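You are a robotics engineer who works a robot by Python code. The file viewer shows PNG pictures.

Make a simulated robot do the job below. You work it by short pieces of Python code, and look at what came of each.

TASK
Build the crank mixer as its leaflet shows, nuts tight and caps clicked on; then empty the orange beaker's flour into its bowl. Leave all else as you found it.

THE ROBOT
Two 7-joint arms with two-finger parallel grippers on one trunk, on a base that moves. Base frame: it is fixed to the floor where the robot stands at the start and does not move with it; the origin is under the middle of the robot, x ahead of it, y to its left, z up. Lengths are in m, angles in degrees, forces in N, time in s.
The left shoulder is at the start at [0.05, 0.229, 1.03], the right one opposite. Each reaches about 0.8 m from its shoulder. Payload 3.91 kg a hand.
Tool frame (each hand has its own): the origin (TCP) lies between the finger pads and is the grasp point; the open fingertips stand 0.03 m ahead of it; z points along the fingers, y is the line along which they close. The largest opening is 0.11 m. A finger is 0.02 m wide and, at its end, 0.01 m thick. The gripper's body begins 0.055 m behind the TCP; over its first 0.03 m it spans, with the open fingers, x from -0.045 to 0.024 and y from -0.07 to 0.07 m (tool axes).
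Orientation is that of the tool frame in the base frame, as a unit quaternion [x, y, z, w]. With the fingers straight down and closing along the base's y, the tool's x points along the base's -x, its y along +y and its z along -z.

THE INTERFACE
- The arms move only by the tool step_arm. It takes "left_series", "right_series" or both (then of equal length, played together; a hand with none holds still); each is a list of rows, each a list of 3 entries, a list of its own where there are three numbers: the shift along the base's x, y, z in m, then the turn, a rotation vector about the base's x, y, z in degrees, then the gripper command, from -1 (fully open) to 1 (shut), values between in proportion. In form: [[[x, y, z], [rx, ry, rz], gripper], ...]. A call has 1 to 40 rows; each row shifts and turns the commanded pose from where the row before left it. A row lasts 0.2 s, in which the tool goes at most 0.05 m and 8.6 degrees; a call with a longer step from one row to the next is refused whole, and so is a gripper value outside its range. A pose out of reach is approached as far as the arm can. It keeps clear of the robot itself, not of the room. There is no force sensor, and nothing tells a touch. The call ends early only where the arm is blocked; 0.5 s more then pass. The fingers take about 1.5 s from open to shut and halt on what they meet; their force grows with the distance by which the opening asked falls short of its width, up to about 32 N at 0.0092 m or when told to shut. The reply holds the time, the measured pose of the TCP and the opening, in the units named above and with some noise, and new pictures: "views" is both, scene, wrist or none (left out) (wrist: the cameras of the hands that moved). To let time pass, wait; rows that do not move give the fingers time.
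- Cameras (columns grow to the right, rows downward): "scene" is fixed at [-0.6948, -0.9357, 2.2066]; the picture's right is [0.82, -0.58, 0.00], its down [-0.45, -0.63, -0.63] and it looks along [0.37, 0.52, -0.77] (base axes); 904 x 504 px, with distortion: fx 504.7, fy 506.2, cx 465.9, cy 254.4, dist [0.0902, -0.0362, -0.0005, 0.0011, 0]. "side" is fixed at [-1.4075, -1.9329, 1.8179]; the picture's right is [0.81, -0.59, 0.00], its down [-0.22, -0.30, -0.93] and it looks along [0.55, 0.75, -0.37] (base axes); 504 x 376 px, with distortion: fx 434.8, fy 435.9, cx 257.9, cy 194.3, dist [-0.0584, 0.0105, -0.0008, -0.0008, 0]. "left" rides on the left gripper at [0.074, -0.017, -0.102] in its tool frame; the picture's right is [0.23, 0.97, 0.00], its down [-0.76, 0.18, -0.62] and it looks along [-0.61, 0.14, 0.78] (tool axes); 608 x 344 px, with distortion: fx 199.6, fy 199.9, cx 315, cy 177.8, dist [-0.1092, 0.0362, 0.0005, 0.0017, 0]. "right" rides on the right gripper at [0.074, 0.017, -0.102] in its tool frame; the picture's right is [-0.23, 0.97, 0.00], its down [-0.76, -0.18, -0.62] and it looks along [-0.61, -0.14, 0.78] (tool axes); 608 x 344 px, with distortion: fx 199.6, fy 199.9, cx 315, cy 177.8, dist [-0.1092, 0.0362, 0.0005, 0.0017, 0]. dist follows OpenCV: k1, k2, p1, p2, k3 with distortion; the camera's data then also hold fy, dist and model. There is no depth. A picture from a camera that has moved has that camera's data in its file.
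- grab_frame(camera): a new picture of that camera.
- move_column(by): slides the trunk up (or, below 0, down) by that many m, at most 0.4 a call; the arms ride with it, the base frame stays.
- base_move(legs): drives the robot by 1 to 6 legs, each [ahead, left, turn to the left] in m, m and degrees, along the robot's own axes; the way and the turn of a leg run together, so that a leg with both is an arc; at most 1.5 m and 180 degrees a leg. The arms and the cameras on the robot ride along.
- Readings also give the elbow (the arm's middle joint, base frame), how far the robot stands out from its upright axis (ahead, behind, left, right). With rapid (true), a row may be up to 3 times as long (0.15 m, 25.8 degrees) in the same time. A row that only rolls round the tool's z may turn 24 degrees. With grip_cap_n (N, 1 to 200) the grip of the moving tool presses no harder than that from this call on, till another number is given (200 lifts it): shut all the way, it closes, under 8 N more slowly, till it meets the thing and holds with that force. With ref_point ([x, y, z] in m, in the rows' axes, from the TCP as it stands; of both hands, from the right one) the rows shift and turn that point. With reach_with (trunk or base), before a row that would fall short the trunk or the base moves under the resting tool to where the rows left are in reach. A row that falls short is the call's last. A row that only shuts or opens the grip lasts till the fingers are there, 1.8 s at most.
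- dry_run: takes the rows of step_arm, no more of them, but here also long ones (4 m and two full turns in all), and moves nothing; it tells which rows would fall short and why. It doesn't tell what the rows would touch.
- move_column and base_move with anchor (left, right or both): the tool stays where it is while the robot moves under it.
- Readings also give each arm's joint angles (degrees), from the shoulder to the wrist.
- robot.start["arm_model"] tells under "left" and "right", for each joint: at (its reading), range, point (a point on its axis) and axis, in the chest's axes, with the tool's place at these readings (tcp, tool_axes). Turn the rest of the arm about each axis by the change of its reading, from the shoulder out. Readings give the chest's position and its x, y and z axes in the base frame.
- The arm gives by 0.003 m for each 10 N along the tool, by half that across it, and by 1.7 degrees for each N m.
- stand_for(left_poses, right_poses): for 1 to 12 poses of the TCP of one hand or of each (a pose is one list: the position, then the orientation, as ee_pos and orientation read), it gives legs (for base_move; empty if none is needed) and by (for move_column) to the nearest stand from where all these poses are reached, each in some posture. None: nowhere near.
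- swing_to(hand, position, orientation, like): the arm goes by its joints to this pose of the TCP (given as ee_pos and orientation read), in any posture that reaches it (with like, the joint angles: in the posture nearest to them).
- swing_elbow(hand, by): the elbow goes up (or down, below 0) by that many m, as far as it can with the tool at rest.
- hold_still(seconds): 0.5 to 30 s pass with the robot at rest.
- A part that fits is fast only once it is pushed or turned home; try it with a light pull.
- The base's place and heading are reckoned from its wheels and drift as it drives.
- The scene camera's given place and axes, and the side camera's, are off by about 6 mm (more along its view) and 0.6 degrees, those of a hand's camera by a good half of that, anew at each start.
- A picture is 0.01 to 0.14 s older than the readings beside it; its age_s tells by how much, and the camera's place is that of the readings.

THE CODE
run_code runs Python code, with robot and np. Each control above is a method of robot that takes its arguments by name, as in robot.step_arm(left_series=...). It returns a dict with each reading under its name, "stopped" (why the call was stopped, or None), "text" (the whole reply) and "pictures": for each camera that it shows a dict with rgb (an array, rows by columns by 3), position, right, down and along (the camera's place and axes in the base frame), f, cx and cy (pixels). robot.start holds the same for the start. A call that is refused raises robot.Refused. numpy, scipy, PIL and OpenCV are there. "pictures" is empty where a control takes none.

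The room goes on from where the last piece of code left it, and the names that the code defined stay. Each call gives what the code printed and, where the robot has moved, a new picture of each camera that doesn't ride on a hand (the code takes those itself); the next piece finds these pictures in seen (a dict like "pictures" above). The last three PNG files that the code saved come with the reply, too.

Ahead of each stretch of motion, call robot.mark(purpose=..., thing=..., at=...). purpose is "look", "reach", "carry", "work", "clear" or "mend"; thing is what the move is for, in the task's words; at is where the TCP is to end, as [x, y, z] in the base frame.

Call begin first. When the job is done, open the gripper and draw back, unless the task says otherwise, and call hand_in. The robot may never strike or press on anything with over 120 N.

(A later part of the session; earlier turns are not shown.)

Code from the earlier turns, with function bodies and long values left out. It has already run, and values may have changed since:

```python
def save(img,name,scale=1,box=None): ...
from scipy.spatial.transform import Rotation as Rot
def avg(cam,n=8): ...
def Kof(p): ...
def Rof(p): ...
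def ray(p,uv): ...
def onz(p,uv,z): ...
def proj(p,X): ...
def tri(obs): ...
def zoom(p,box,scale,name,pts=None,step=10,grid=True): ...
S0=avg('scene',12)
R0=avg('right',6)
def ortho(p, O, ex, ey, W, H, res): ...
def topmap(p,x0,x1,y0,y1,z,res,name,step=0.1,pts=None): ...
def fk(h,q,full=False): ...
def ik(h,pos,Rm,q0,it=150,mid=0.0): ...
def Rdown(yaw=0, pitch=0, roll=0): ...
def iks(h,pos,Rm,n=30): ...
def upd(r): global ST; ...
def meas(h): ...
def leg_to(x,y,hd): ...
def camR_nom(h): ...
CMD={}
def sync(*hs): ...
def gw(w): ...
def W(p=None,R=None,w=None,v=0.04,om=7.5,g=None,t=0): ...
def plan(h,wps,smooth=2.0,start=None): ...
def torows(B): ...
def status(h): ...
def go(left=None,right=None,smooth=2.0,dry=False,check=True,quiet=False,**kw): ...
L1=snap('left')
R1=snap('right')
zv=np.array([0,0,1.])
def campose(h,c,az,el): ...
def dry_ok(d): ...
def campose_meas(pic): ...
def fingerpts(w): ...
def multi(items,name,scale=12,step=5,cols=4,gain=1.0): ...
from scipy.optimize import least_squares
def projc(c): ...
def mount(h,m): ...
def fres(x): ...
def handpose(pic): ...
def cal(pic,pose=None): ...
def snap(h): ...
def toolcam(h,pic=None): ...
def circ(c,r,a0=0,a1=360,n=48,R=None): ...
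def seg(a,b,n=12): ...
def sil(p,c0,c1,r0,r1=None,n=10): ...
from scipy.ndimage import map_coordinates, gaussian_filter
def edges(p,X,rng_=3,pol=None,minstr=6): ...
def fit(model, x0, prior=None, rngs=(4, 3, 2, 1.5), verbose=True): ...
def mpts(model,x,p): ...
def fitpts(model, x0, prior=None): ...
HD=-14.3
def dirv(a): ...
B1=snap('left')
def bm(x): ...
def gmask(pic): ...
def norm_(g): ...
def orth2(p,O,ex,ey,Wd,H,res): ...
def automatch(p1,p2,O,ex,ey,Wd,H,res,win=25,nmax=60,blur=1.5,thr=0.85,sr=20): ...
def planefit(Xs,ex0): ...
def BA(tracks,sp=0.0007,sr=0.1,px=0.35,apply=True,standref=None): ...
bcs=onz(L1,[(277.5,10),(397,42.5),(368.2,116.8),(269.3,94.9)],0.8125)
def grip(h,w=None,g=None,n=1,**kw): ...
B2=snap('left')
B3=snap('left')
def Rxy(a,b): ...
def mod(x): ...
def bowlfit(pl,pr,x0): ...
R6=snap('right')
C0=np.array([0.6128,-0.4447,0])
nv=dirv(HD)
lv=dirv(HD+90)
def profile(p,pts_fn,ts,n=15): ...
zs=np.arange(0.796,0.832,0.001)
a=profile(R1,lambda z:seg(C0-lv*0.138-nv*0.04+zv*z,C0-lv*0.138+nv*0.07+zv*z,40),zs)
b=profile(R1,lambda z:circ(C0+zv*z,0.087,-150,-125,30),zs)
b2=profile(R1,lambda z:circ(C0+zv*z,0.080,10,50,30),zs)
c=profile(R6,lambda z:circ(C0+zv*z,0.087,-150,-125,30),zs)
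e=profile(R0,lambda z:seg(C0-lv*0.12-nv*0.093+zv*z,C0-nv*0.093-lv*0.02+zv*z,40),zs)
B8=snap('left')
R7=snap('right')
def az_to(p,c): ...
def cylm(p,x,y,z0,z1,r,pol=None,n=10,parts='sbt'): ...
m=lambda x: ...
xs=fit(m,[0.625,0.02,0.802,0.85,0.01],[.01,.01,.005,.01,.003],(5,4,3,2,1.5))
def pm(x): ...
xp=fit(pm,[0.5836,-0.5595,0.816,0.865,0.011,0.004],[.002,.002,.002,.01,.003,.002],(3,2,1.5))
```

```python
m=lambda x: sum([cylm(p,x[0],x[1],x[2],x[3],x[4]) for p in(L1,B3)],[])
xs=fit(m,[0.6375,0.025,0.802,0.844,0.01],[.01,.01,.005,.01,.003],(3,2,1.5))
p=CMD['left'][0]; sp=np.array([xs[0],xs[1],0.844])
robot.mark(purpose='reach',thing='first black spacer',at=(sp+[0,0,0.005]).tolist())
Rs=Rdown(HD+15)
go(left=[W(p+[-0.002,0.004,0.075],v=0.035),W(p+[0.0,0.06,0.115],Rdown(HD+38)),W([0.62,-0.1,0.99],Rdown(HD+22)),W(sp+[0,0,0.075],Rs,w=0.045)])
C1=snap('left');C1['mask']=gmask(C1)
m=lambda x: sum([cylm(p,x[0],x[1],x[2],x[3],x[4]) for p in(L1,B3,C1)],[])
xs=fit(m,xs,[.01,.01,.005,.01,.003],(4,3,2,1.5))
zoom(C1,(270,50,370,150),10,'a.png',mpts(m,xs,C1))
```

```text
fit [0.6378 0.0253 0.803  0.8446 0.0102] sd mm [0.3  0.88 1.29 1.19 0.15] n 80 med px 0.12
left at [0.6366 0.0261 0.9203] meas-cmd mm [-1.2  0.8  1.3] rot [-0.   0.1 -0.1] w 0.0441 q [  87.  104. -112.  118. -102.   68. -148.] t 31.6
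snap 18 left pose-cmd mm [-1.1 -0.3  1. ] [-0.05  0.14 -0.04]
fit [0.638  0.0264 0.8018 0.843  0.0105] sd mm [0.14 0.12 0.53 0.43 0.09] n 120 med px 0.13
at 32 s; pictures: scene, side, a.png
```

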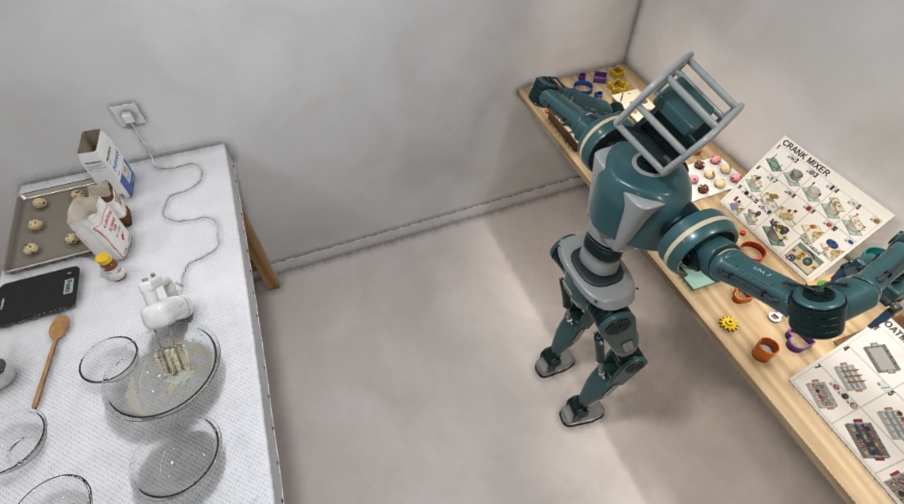

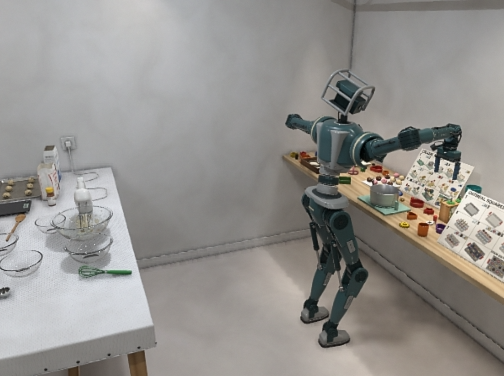

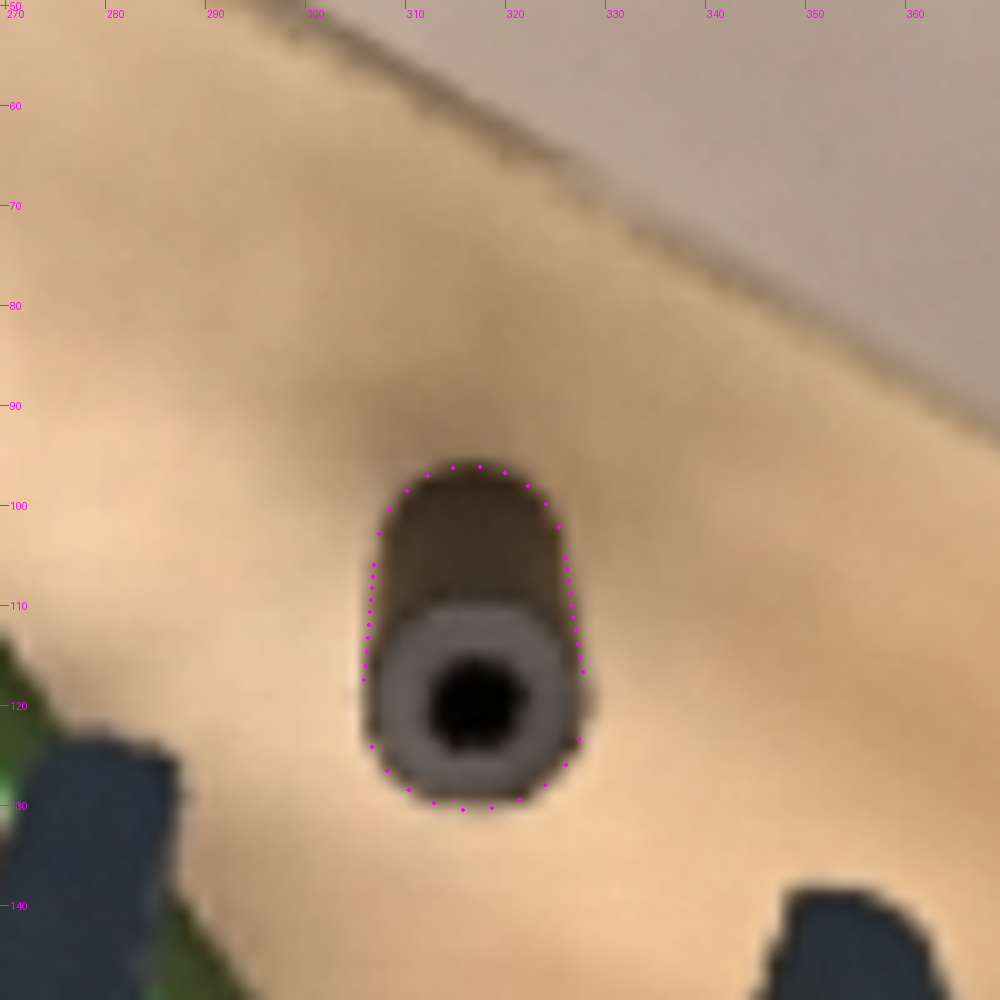

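```python
sp=np.array([xs[0],xs[1],0.850])
go(left=[W(sp,v=0.025)])
C2=snap('left');C2['mask']=gmask(C2)
grip('left',g=1)
C3=snap('left')
m=lambda x: sum([cylm(p,x[0],x[1],x[2],x[3],x[4]) for p in(L1,B3,C1,C2)],[])
xs=fit(m,xs,[.01,.01,.005,.01,.003],(4,3,2,1.5))
multi([(C2,(280,100,360,200),mpts(m,xs,C2)),(C3,(280,100,360,200))],'a.png',9,step=10)
```

```text
left at [0.6383 0.0274 0.8483] meas-cmd mm [ 0.3  1.  -1.7] rot [ 0.1  0.1 -0.1] w 0.0441 q [  80.   95. -120.  110. -105.   53. -144.] t 33.0
snap 19 left pose-cmd mm [ 0.4  0.2 -1.5] [ 0.12  0.17 -0.  ]
left at [0.6382 0.0269 0.8486] meas-cmd mm [ 0.2  0.5 -1.4] rot [ 0.1  0.1 -0.1] w 0.0207 q [  80.   95. -120.  110. -105.   53. -145.] t 33.8
snap 20 left pose-cmd mm [ 0.6 -0.  -0.6] [0.09 0.11 0.02]
fit [0.638  0.0267 0.8009 0.8421 0.0106] sd mm [0.13 0.08 0.43 0.3  0.06] n 160 med px 0.13
at 34 s; pictures: scene, side, a.png
```

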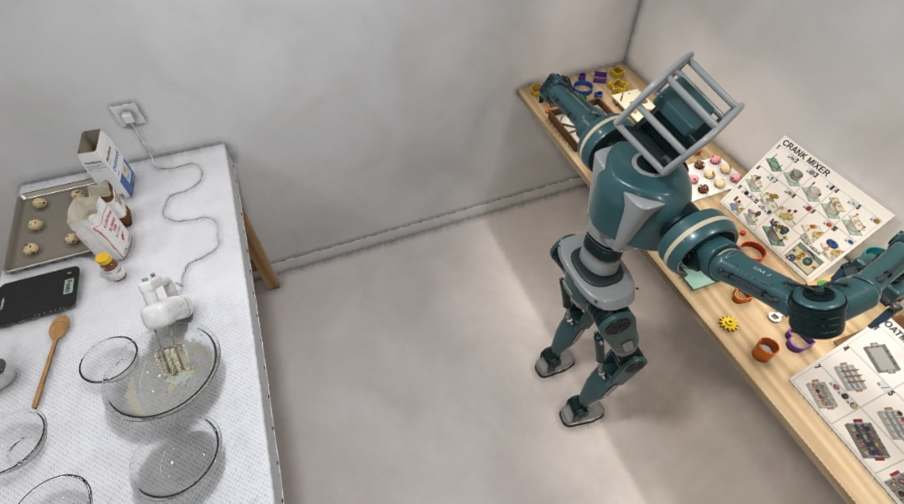

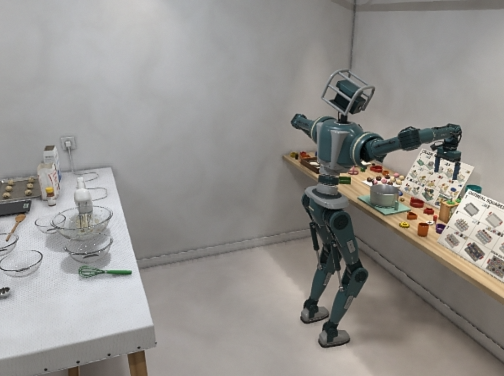

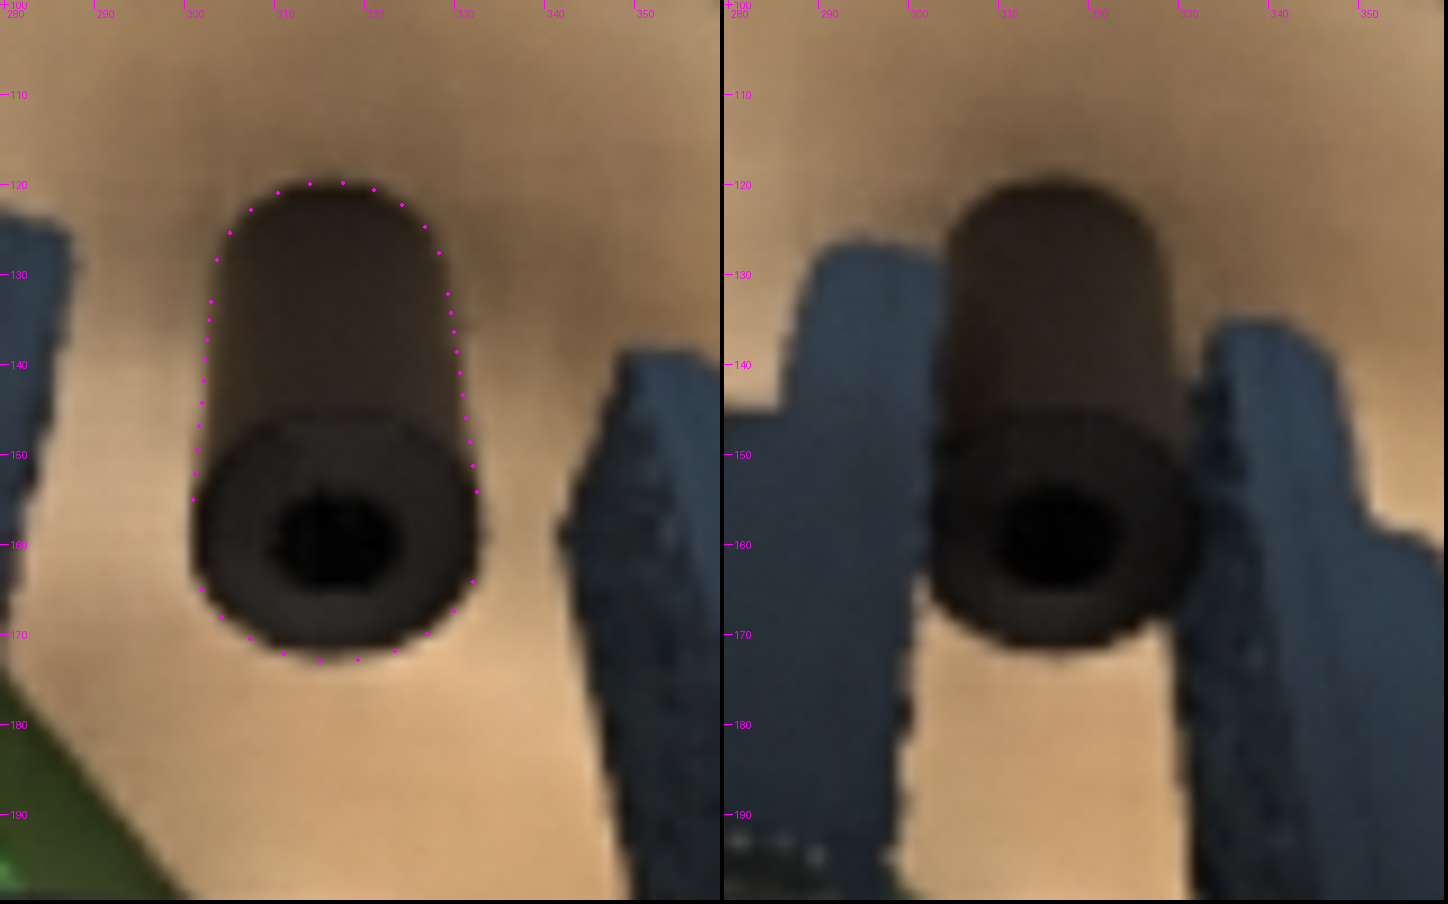

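```python
PR=np.array([0.5832,-0.5594,0.937])
Rs=Rdown(HD-15)
robot.mark(purpose='carry',thing='first black spacer',at=[PR[0],PR[1],0.867+0.048])
go(left=[W(sp+[0,0,0.06],v=0.03),W([0.64,-0.12,1.02],Rdown(HD+15)),W([0.62,-0.33,1.04],Rdown(HD)),W(PR+[0,0,0.048+0.040],Rs)])
C4=snap('left');C4['mask']=gmask(C4);R8=snap('right');R8['mask']=gmask(R8)
ax=[[PR[0],PR[1],z] for z in(0.816,0.867,0.937)]
zoom(C4,(280,30,360,180),7,'a.png',proj(C4,np.vstack([ax,circ([PR[0],PR[1],0.867],0.0101,n=20)])))
zoom(R8,(470,0,608,100),9,'b.png',proj(R8,[[PR[0],PR[1],z] for z in(0.816,0.867,0.937,0.977,1.018)]))
```

```text
left at [ 0.5814 -0.5618  1.024 ] meas-cmd mm [-1.8 -2.4 -1. ] rot [-0.  -0.1  0. ] w 0.0207 q [  92.   -3.  -96.   90.  -88.   84. -101.] t 38.2
snap 21 left pose-cmd mm [-0.8 -2.8 -1.1] [-0.04 -0.11  0.  ]
snap 22 right pose-cmd mm [ 0.8 -0.5 -0.2] [-0.1  -0.01 -0.03]
at 38 s; pictures: scene, side, a.png, b.png
```

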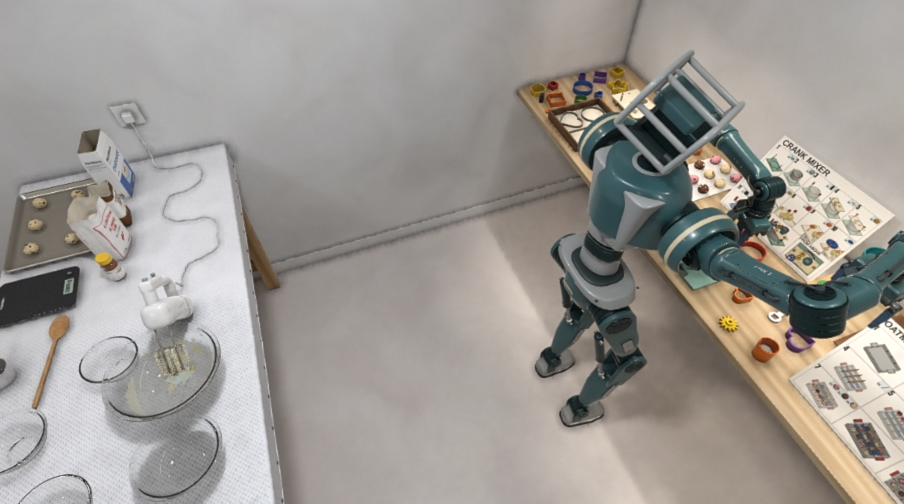

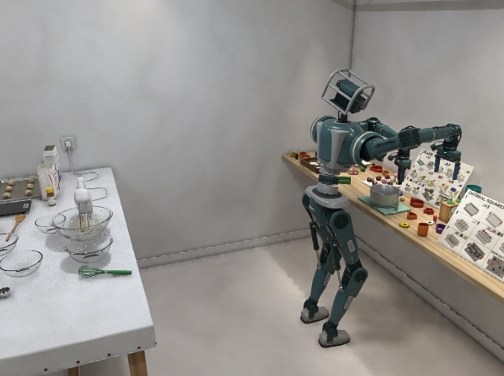

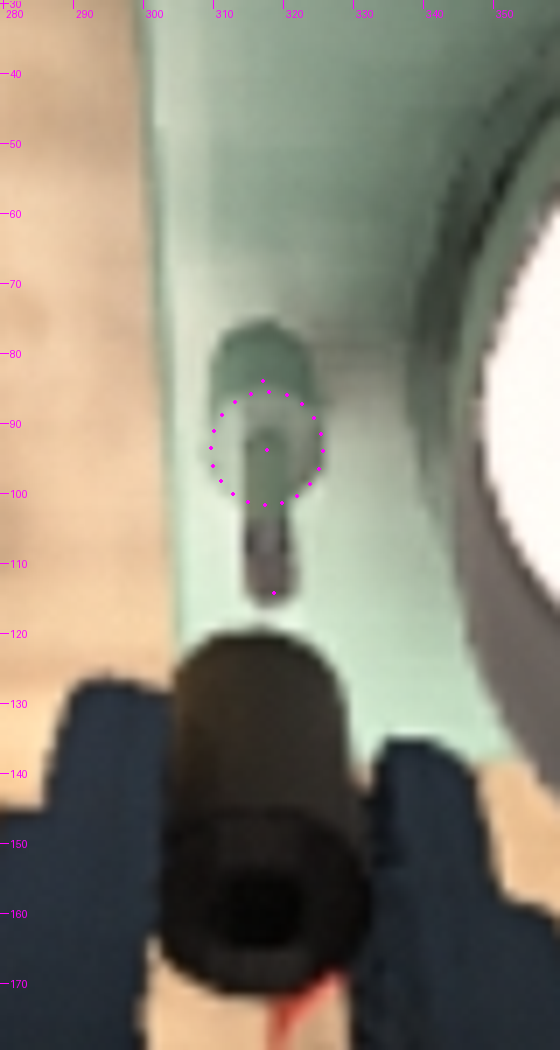

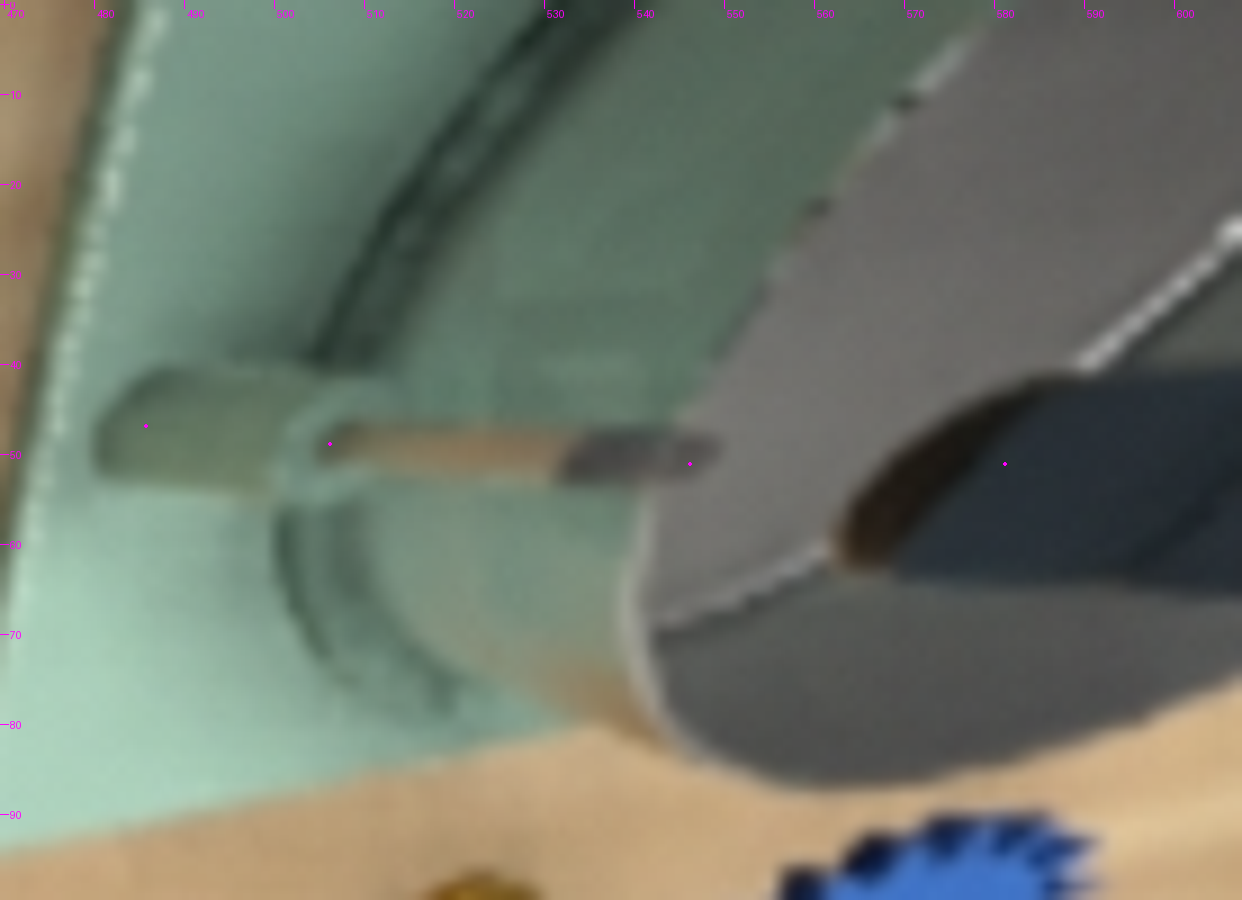

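```python
def settle(t=0.5):
    upd(robot.hold_still(seconds=t))
def snapm(h):
    p=snap(h); p['mask']=gmask(p); return p
settle()
C5=snapm('left');R9=snapm('right')
def postm(ps,x,rod=True):
    out=[]
    for p in ps:
        out+=cylm(p,x[0],x[1],x[2],x[3],x[4],parts='sbf')
        out+=[(p,s_) for s_ in sil(p,[x[0],x[1],x[6]-0.03],[x[0],x[1],x[6]-0.005],x[5])]
        a=az_to(p,[x[0],x[1],0]); out.append((p,circ([x[0],x[1],x[6]],x[5],a+130,a+230,8)))
    return out
x0=[0.5832,-0.5594,0.8155,0.867,0.0103,0.004,0.935]
xp=fit(lambda x:postm([C5,R9],x),x0,[.003,.003,.002,.002,.001,.001,.004],(3,2,1.5))
hp,hR=handpose(C5); print('post in tool',(np.array([xp[0],xp[1],xp[6]])-hp)@hR*1000,'world off',(xp[:2]-hp[:2])*1000)
multi([(C5,(295,65,345,135),mpts(lambda x:postm([C5],x),xp,C5))],'a.png',14)
zoom(R9,(470,25,608,75),10,'b.png',np.vstack([mpts(lambda x:postm([R9],x),xp,R9),proj(R9,circ(hp+hR@[0,0,0.048],0.0105,n=24))]))
```

```text
snap 23 left pose-cmd mm [-0.7 -2.3 -1.2] [-0.04 -0.09  0.01]
snap 24 right pose-cmd mm [ 0.9 -0.6 -0.3] [-0.09 -0.01 -0.03]
fit [ 0.5822 -0.5595  0.8156  0.8681  0.0107  0.0034  0.9366] sd mm [0.11 0.08 0.6  0.49 0.11 0.09 0.33] n 134 med px 0.19
post in tool [ 1.4639  1.8028 87.1902] world off [-0.2564  2.225 ]
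at 39 s; pictures: scene, side, a.png, b.png
```

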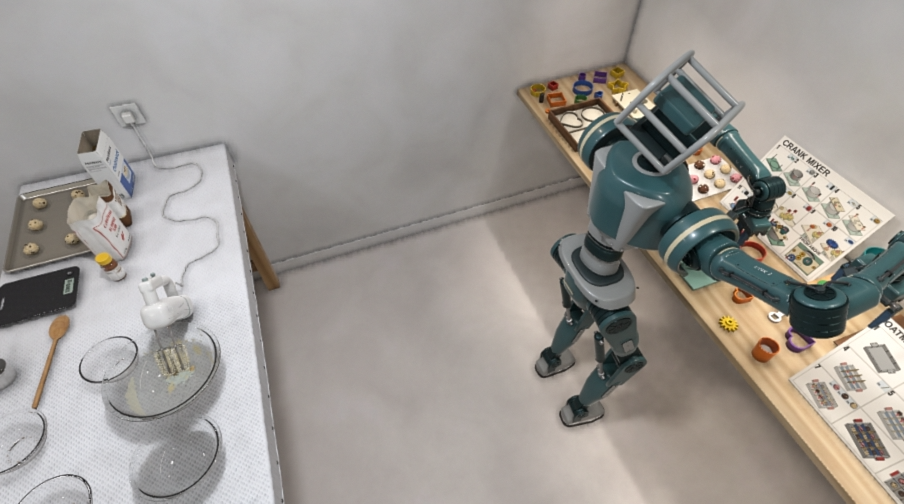

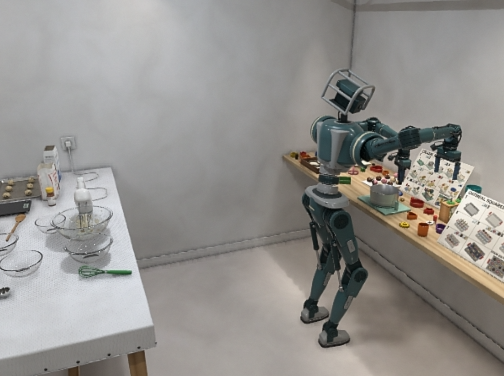

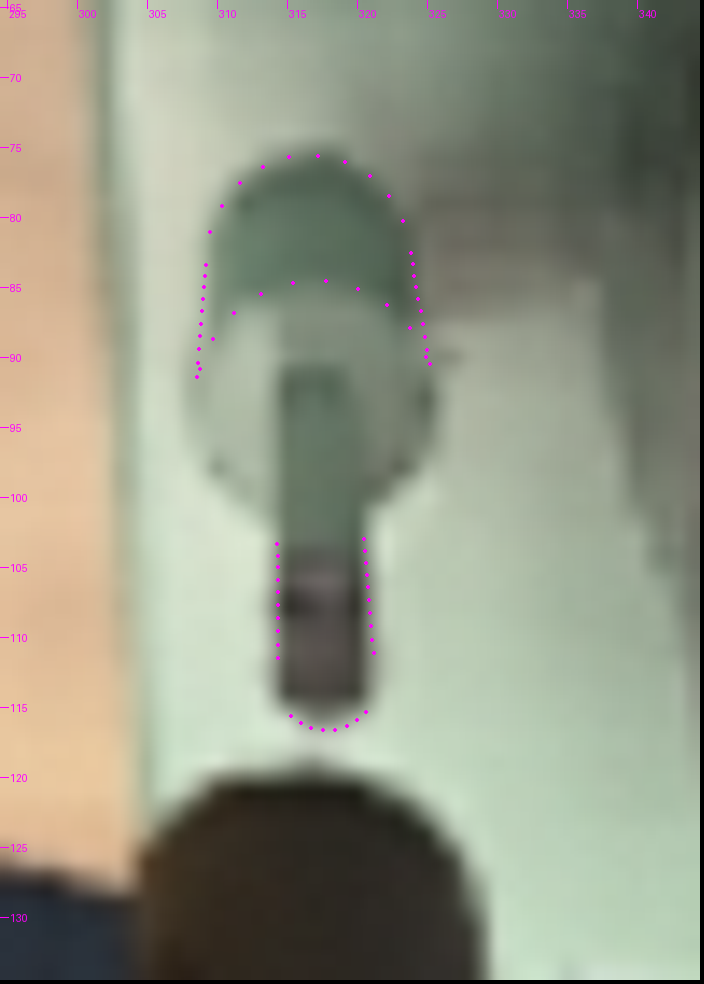

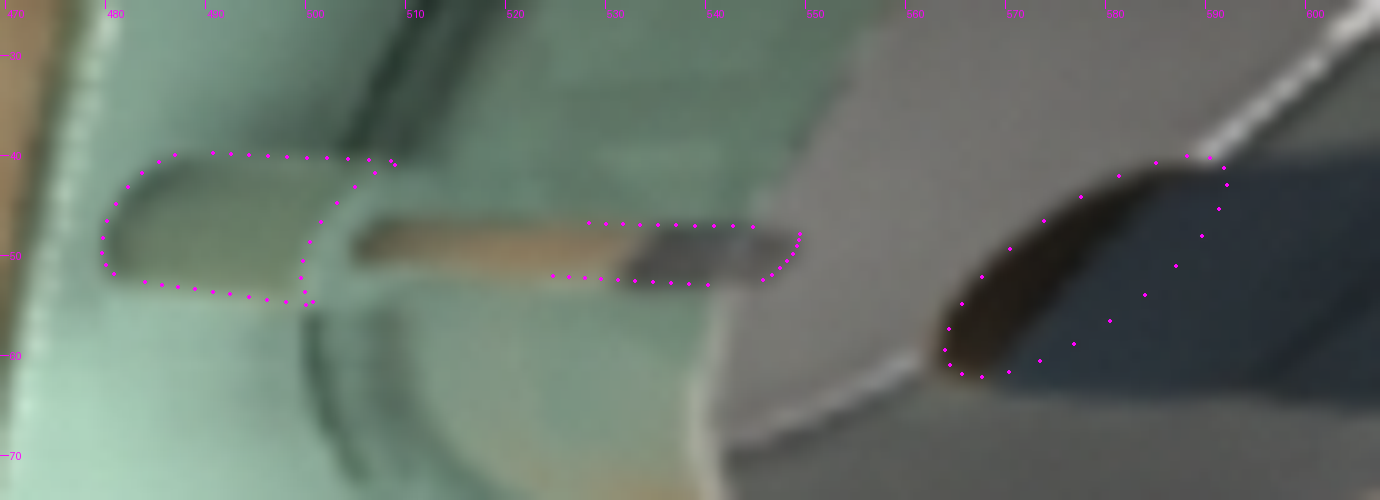

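```python
PR=np.array([xp[0],xp[1],0.9366])
def corr(h,pic,target):
    return CMD[h][0]+np.array(target)-handpose(pic)[0]
go(left=[W(corr('left',C5,PR+[0,0,0.048+0.004]),v=0.015)],smooth=1)
C6=snapm('left');R10=snapm('right')
def postm2(ps,x):
    out=[]
    for p in ps:
        out+=cylm(p,x[0],x[1],0.8156,0.868,0.0106,parts='sbf')
        out+=[(p,s_) for s_ in sil(p,[x[0],x[1],0.878],[x[0],x[1],0.905],0.0035)]
    return out
xq=fit(lambda x:postm2([C6],x),PR[:2],[.003,.003],(3,2,1.5))
xq2=fit(lambda x:postm2([C6,R10],x),PR[:2],[.003,.003],(3,2,1.5))
hp,hR=handpose(C6); print('off',(xq-hp[:2])*1000,(xq2-hp[:2])*1000,hp)
multi([(C6,(295,75,345,145),mpts(lambda x:postm2([C6],x),xq,C6))],'a.png',12)
zoom(R10,(470,25,608,75),10,'b.png',np.vstack([proj(R10,circ(PR,0.0035,n=12)),proj(R10,circ([PR[0],PR[1],hp[2]-0.048],0.0105,n=24))]))
```

```text
left at [ 0.5818 -0.5555  0.9892] meas-cmd mm [-1.1  1.7 -0.6] rot [-0.  -0.1  0. ] w 0.0207 q [  89.   -2.  -99.   91.  -91.   81. -101.] t 39.9
snap 25 left pose-cmd mm [-1.   1.2 -0.7] [-0.05 -0.05  0.03]
snap 26 right pose-cmd mm [ 0.9 -0.5 -0.3] [-0.09 -0.01 -0.03]
fit [ 0.5821 -0.5586] sd mm [0.18 0.11] n 56 med px 0.28
fit [ 0.5826 -0.5589] sd mm [0.11 0.09] n 115 med px 0.27
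off [ 0.167  -2.5778] [ 0.6335 -2.9236] [ 0.582  -0.556   0.9891]
at 40 s; pictures: scene, side, a.png, b.png
```

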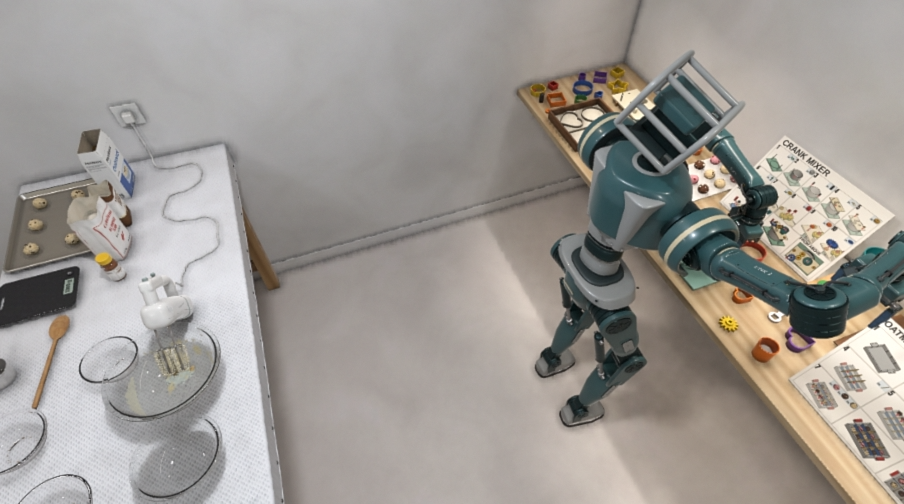

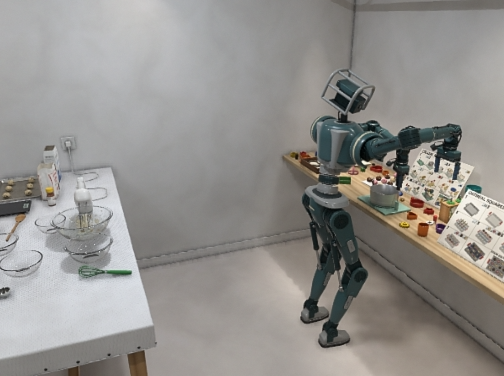

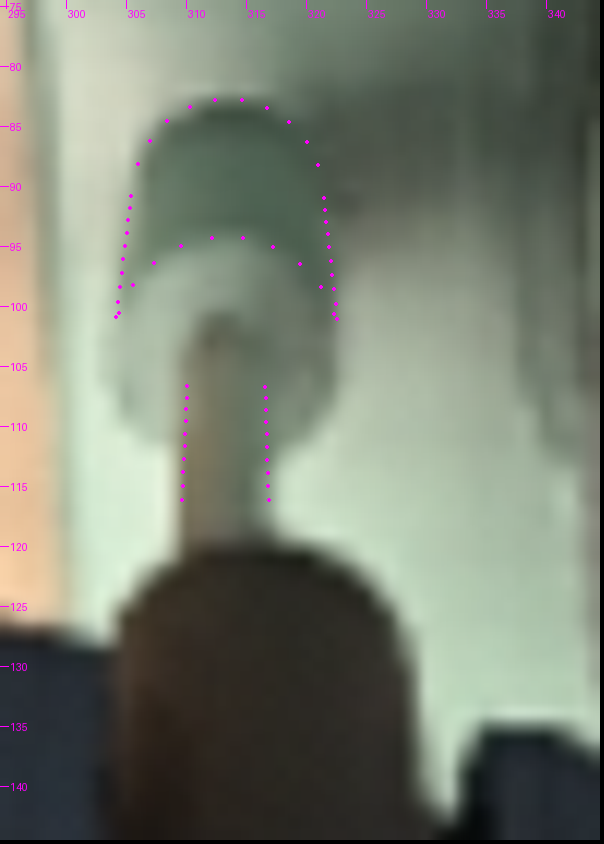

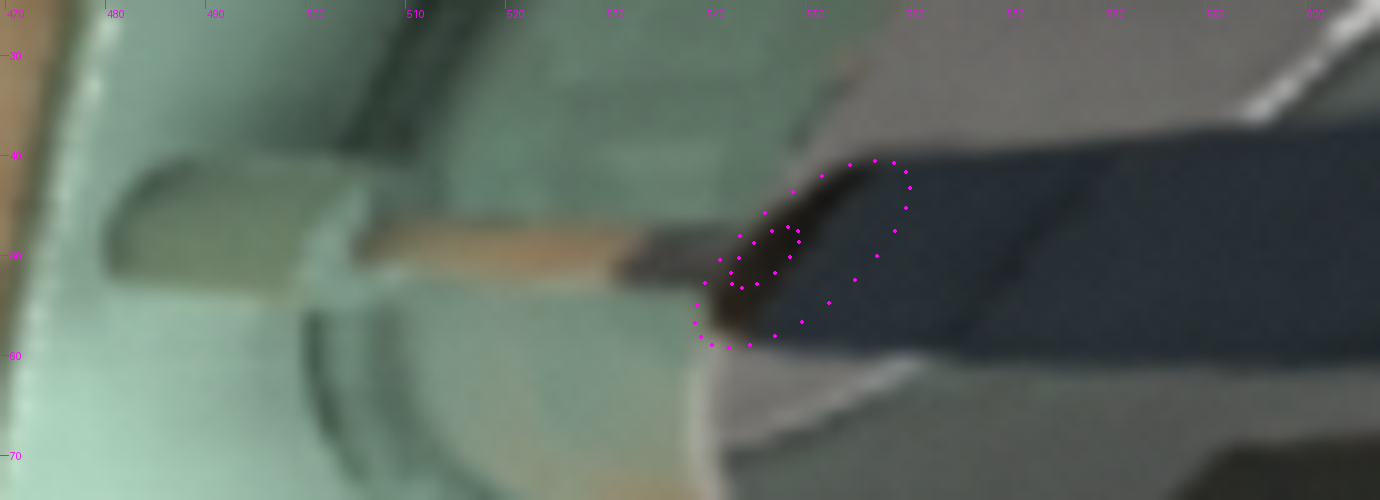

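```python
p=CMD['left'][0]
go(left=[W(p+[0.0002,-0.0016,-0.001],v=0.002)],smooth=0.5)
C7=snapm('left')
xq=fit(lambda x:postm2([C7],x),PR[:2],[.003,.003],(3,2,1.5))
hp,hR=handpose(C7); print('off',(xq-hp[:2])*1000,hp)
multi([(C7,(295,75,345,145),mpts(lambda x:postm2([C7],x),xq,C7))],'a.png',10)
```

```text
left at [ 0.5818 -0.5558  0.9887] meas-cmd mm [-1.3  3.  -0.1] rot [-0.  -0.1  0. ] w 0.0207 q [  89.   -3.  -99.   91.  -91.   81. -101.] t 40.6
snap 27 left pose-cmd mm [-0.7  2.4 -0.5] [-0.11 -0.12  0.07]
fit [ 0.5817 -0.5587] sd mm [0.18 0.11] n 58 med px 0.28
off [-0.7464 -2.3512] [ 0.5825 -0.5564  0.9883]
at 41 s; pictures: scene, side, a.png
```

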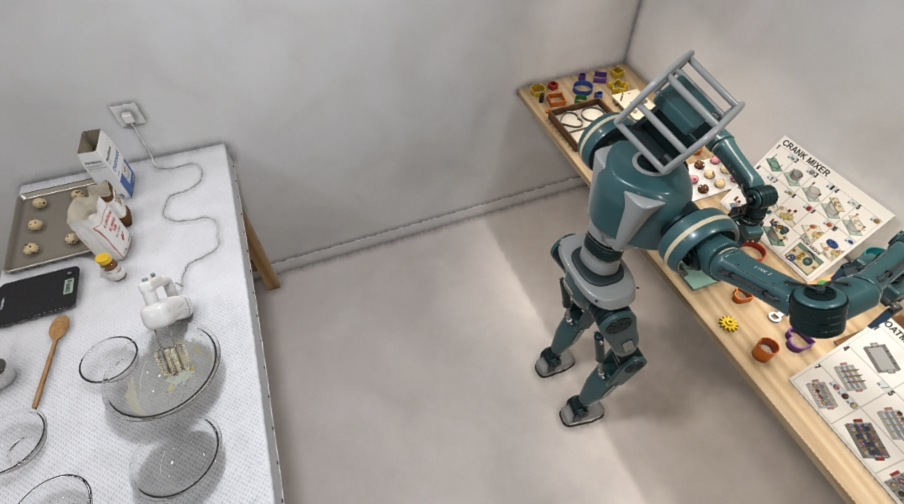

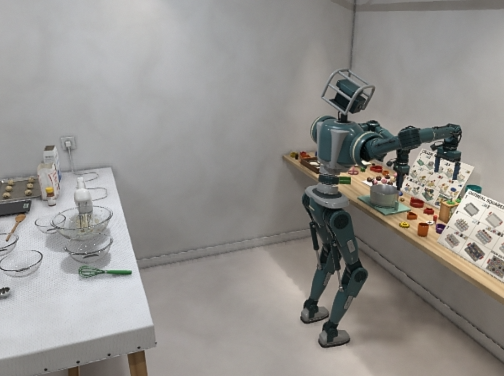

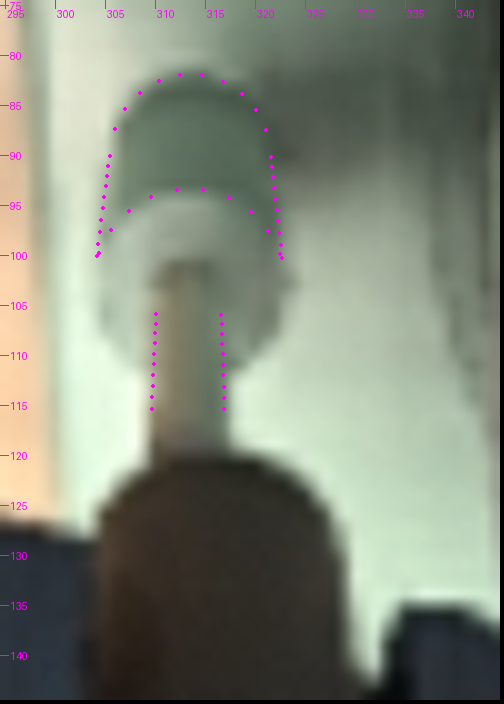

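```python
p=CMD['left'][0]
go(left=[W(p+[-0.0003,-0.0024,-0.001],v=0.0015)],smooth=0.5)
C8=snapm('left')
xq=fit(lambda x:postm2([C8],x),PR[:2],[.003,.003],(3,2,1.5))
hp,hR=handpose(C8); print('off',(xq-hp[:2])*1000,hp)
multi([(C8,(295,75,345,145),mpts(lambda x:postm2([C8],x),xq,C8))],'a.png',10)
```

```text
left at [ 0.5824 -0.559   0.988 ] meas-cmd mm [-0.4  2.2  0.2] rot [-0.  -0.1  0. ] w 0.0207 q [  89.   -3.  -99.   90.  -91.   81. -101.] t 41.4
snap 28 left pose-cmd mm [ 0.5  1.5 -0.7] [-0.04 -0.08  0.06]
fit [ 0.5823 -0.559 ] sd mm [0.19 0.1 ] n 55 med px 0.23
off [-1.0163  0.6252] [ 0.5833 -0.5597  0.9871]
at 41 s; pictures: scene, side, a.png
```

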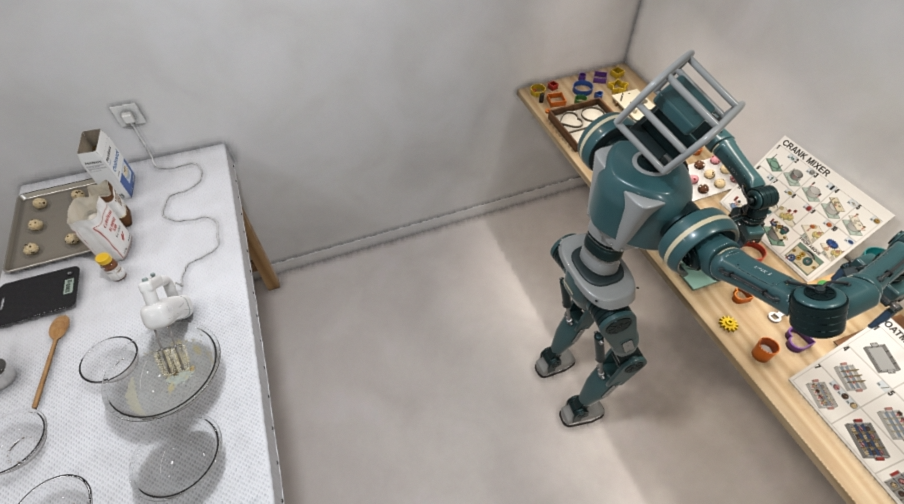

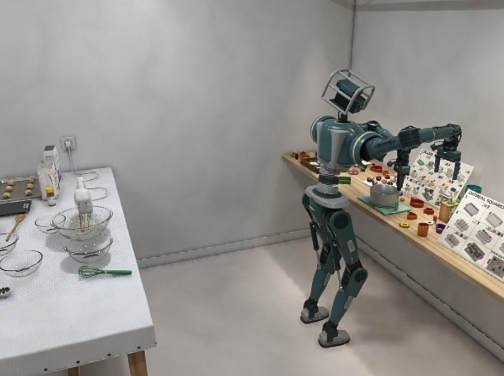

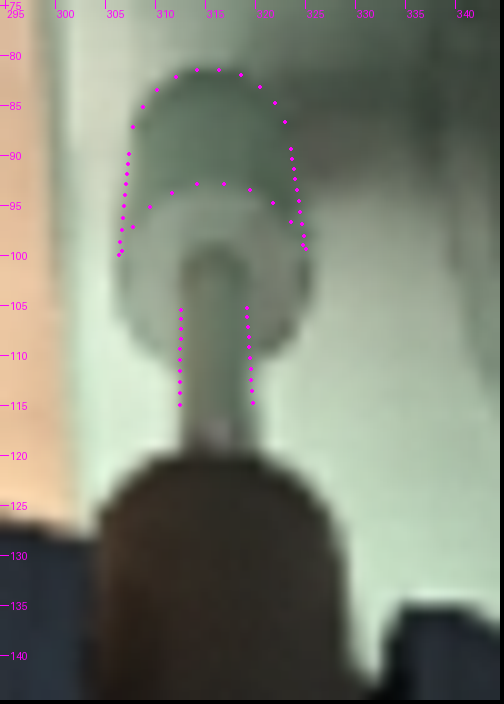

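```python
p=CMD['left'][0]
go(left=[W(p+[-0.0006,0.0004,-0.010],v=0.003)],smooth=0.5)
C9=snapm('left')
multi([(C9,(285,75,355,175))],'a.png',7)
```

```text
left at [ 0.5825 -0.5589  0.9763] meas-cmd mm [ 0.3  1.9 -1.5] rot [ 0.2 -0.1  0. ] w 0.0207 q [  88.   -3. -100.   90.  -92.   80. -101.] t 42.6
snap 29 left pose-cmd mm [ 0.5  1.4 -0.9] [ 0.13 -0.06  0.02]
at 43 s; pictures: scene, side, a.png
```

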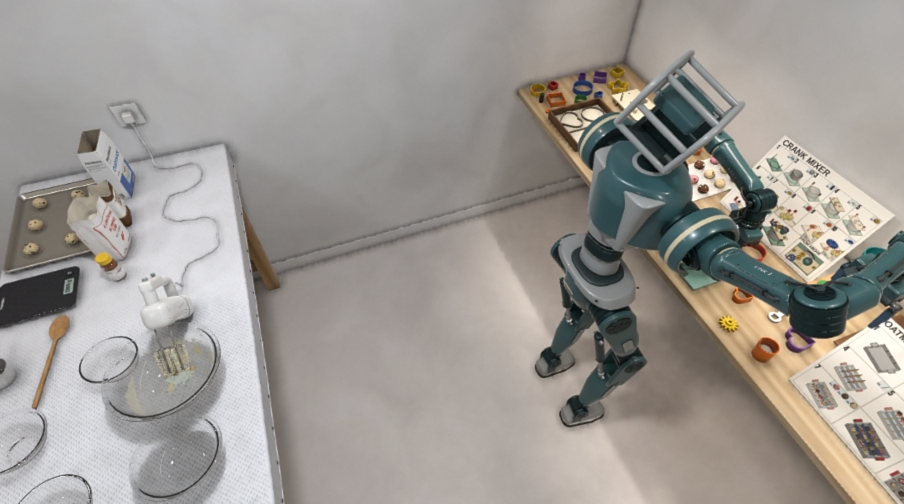

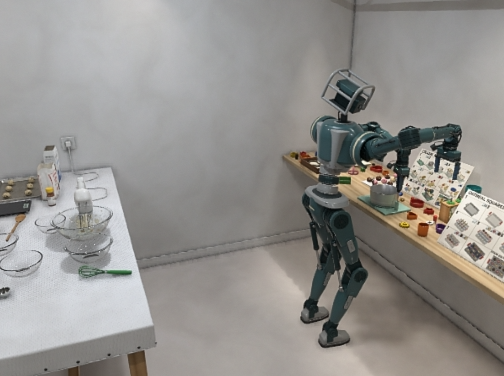

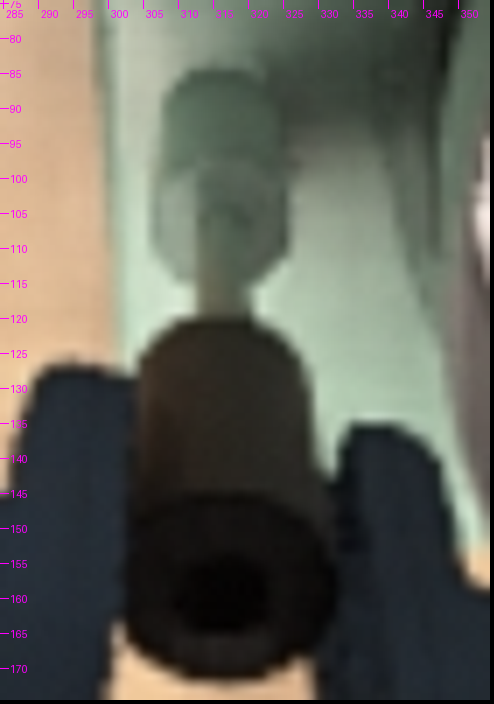

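```python
p=CMD['left'][0]
go(left=[W([p[0],p[1],0.9165],v=0.015)],smooth=1)
robot.mark(purpose='clear',thing='first black spacer',at=[p[0],p[1],1.03])
grip('left',w=0.029)
go(left=[W([p[0],p[1],0.99],v=0.03)],smooth=1)
C10=snapm('left');R11=snapm('right')
multi([(C10,(270,60,370,160)),(R11,(470,0,570,100))],'a.png',7,step=10)
```

```text
left at [ 0.5826 -0.5581  0.9169] meas-cmd mm [0.4 2.7 0.4] rot [-0.1 -0.2  0. ] w 0.0212 q [  82.   -4. -105.   86.  -97.   75. -102.] t 44.1
left at [ 0.5829 -0.5585  0.9131] meas-cmd mm [ 0.7  2.3 -3.4] rot [ 0.2  0.2 -0. ] w 0.0292 q [  82.   -5. -106.   85.  -97.   75. -102.] t 44.6
left at [ 0.583  -0.5581  0.9892] meas-cmd mm [ 0.8  2.7 -0.8] rot [ 0.1  0.2 -0. ] w 0.0292 q [  89.   -3.  -99.   90.  -91.   81. -102.] t 45.9
snap 30 left pose-cmd mm [ 1.   2.1 -0.7] [0.12 0.24 0.03]
snap 31 right pose-cmd mm [ 0.9 -0.5 -0.2] [-0.09 -0.01 -0.03]
at 46 s; pictures: scene, side, a.png
```

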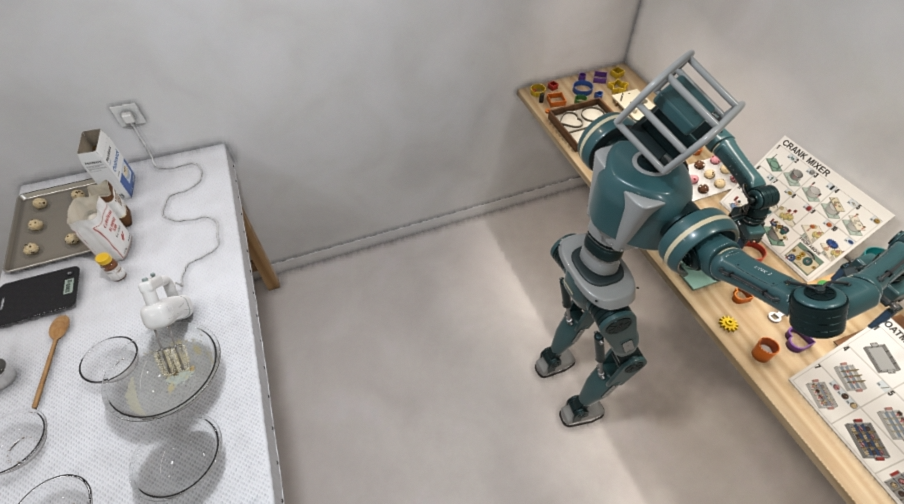

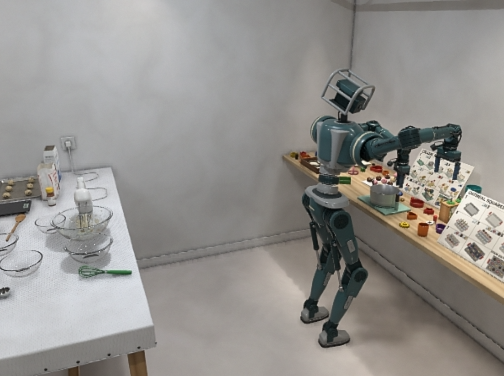

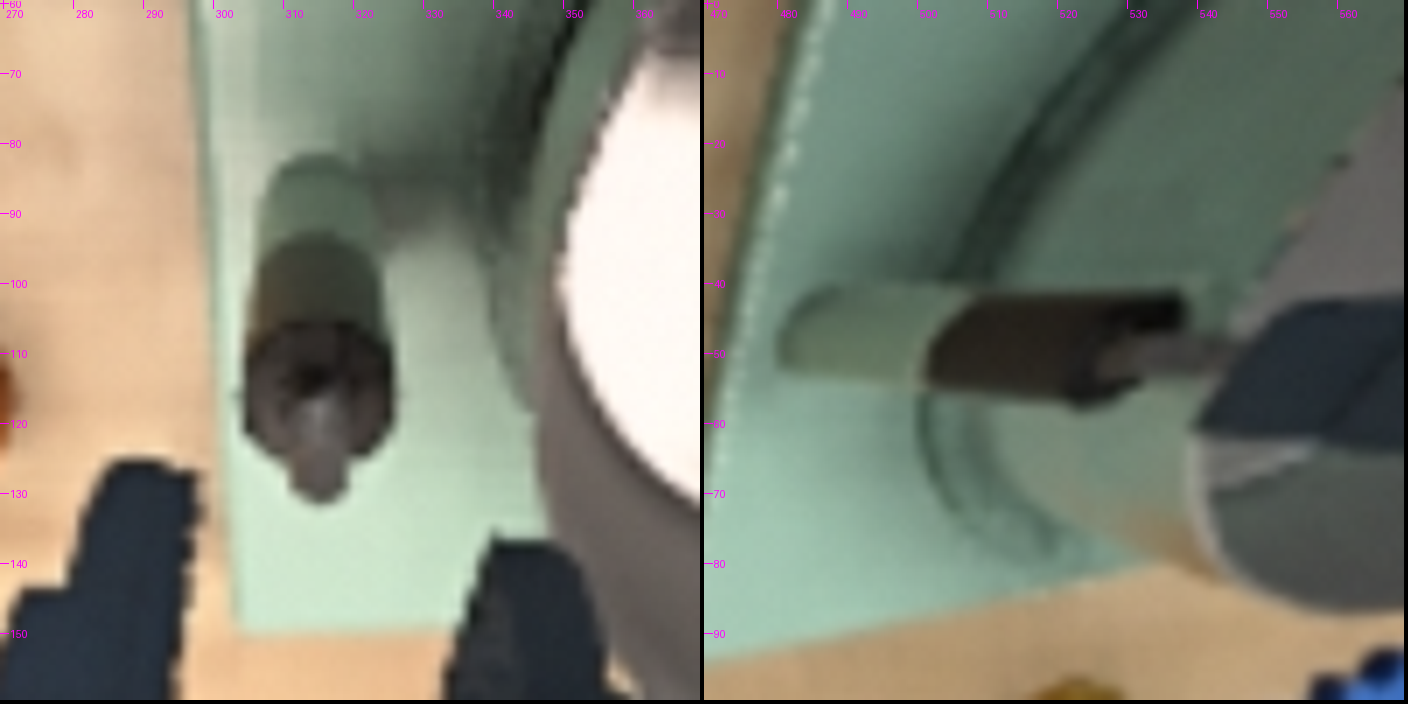

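```python
def NL(X): X=np.array(X,float); return np.stack([(X[...,:3]-C0)@nv,(X[...,:3]-C0)@lv,X[...,2]],-1)
def XY(n,l,z=0): return C0+n*nv+l*lv+z*zv
ZT=0.802
known=[(bcs[0],(693.5,289)),(bcs[3],(740,272.5)),([0.5825,-0.559,0.937],(727,252.7)),([0.638,0.0267,0.842],(600,169.7)),([0.638,0.0267,0.802],(598.2,177.7)),
 ([0.8204,-0.3824,0.820],(714.6,213.6)),([0.9025,-0.3444,0.804],(719.7,202)),([0.7782,-0.0295,0.825],(634,167)),([0.7191,0.029,0.827],(612.8,164.6)),(onz(L1,(206,7),0.815),None)]
known=[k for k in known if k[1]]
def adj(p,x):
    q=dict(p); q['position']=np.array(p['position'])+x[:3]; q['right'],q['down'],q['along']=(Rot.from_rotvec(x[3:]).as_matrix()@Rof(p)).T; return q
s=least_squares(lambda x:np.r_[np.concatenate([proj(adj(S0,x),X)-uv for X,uv in known])/0.5,x[:3]/0.012,x[3:]/0.01],np.zeros(6),x_scale=1e-3)
print(s.x,(s.fun[:-6]*.5).round(1)); SX=s.x; SC=adj(S0,SX)
for k,uv,z in[('spacer2 foot',(540.5,101),ZT),('spacer2 top',(542,93.7),0.843),('washer',(547,110),0.808),('redcap',(534,89.5),0.815),('yring top',(537.7,87.7),0.83),('table FL',(517,90),ZT),('table BL',(622,63.5),ZT),
  ('block top',(632,105.5),0.85),('plate FL',(611,95),0.825),('plate FR',(643.5,128.5),0.825),('plate BR',(670.5,120.5),0.825),('plate BL',(636.5,88.5),0.825),('blackcap',(674,118),0.81),('agit',(637.7,146.5),0.806),
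  ('floor1',(300,268),0),('floor2',(400,241),0),('floor3',(560,194),0)]:
    X=onz(SC,uv,z); print(k,X,NL(X))
D2=avg('side',1);S2=avg('scene',1)
zoom(D2,(280,160,400,355),6,'a.png')
zoom(S0,(270,170,600,290),4.5,'b.png')
```

```text
[ 0.0013  0.002  -0.0009  0.0056  0.005  -0.0024] [-0.3 -0.   0.2 -0.   0.2 -0.1 -0.1  0.3 -0.3 -0.1  0.3  0.4 -0.7 -0.1
  0.3 -0.2  0.4 -0. ]
spacer2 foot [0.7983 0.5681 0.802 ] [-0.0704  1.0273  0.802 ]
spacer2 top [0.7977 0.5638 0.843 ] [-0.0699  1.023   0.843 ]
washer [0.77   0.4903 0.808 ] [-0.0786  0.9448  0.808 ]
redcap [0.8204 0.6438 0.815 ] [-0.0677  1.106   0.815 ]
yring top [0.8276 0.6276 0.83  ] [-0.0567  1.0921  0.83  ]
table FL [0.7664 0.7044 0.802 ] [-0.135   1.1514  0.802 ]
table BL [1.3322 0.565  0.802 ] [0.4477 1.1561 0.802 ]
block top [1.0477 0.2452 0.85  ] [0.251  0.7759 0.85  ]
plate FL [1.0645 0.3824 0.825 ] [0.2334 0.913  0.825 ]
plate FR [0.9945 0.1203 0.825 ] [0.2303 0.6417 0.825 ]
plate BR [1.1284 0.0891 0.825 ] [0.3678 0.6446 0.825 ]
plate BL [1.1951 0.3479 0.825 ] [0.3685 0.9118 0.825 ]
blackcap [1.1743 0.1032 0.81  ] [0.4087 0.6696 0.81  ]
agit [0.9061 0.0645 0.806 ] [0.1584 0.5659 0.806 ]
floor1 [-0.4494  1.01    0.    ] [-1.3886  1.1472  0.    ]
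floor2 [0.0969 0.8582 0.    ] [-0.8217  1.1351  0.    ]
floor3 [1.1052 0.6055 0.    ] [0.2177 1.1393 0.    ]
at 46 s; pictures: a.png, b.png
```

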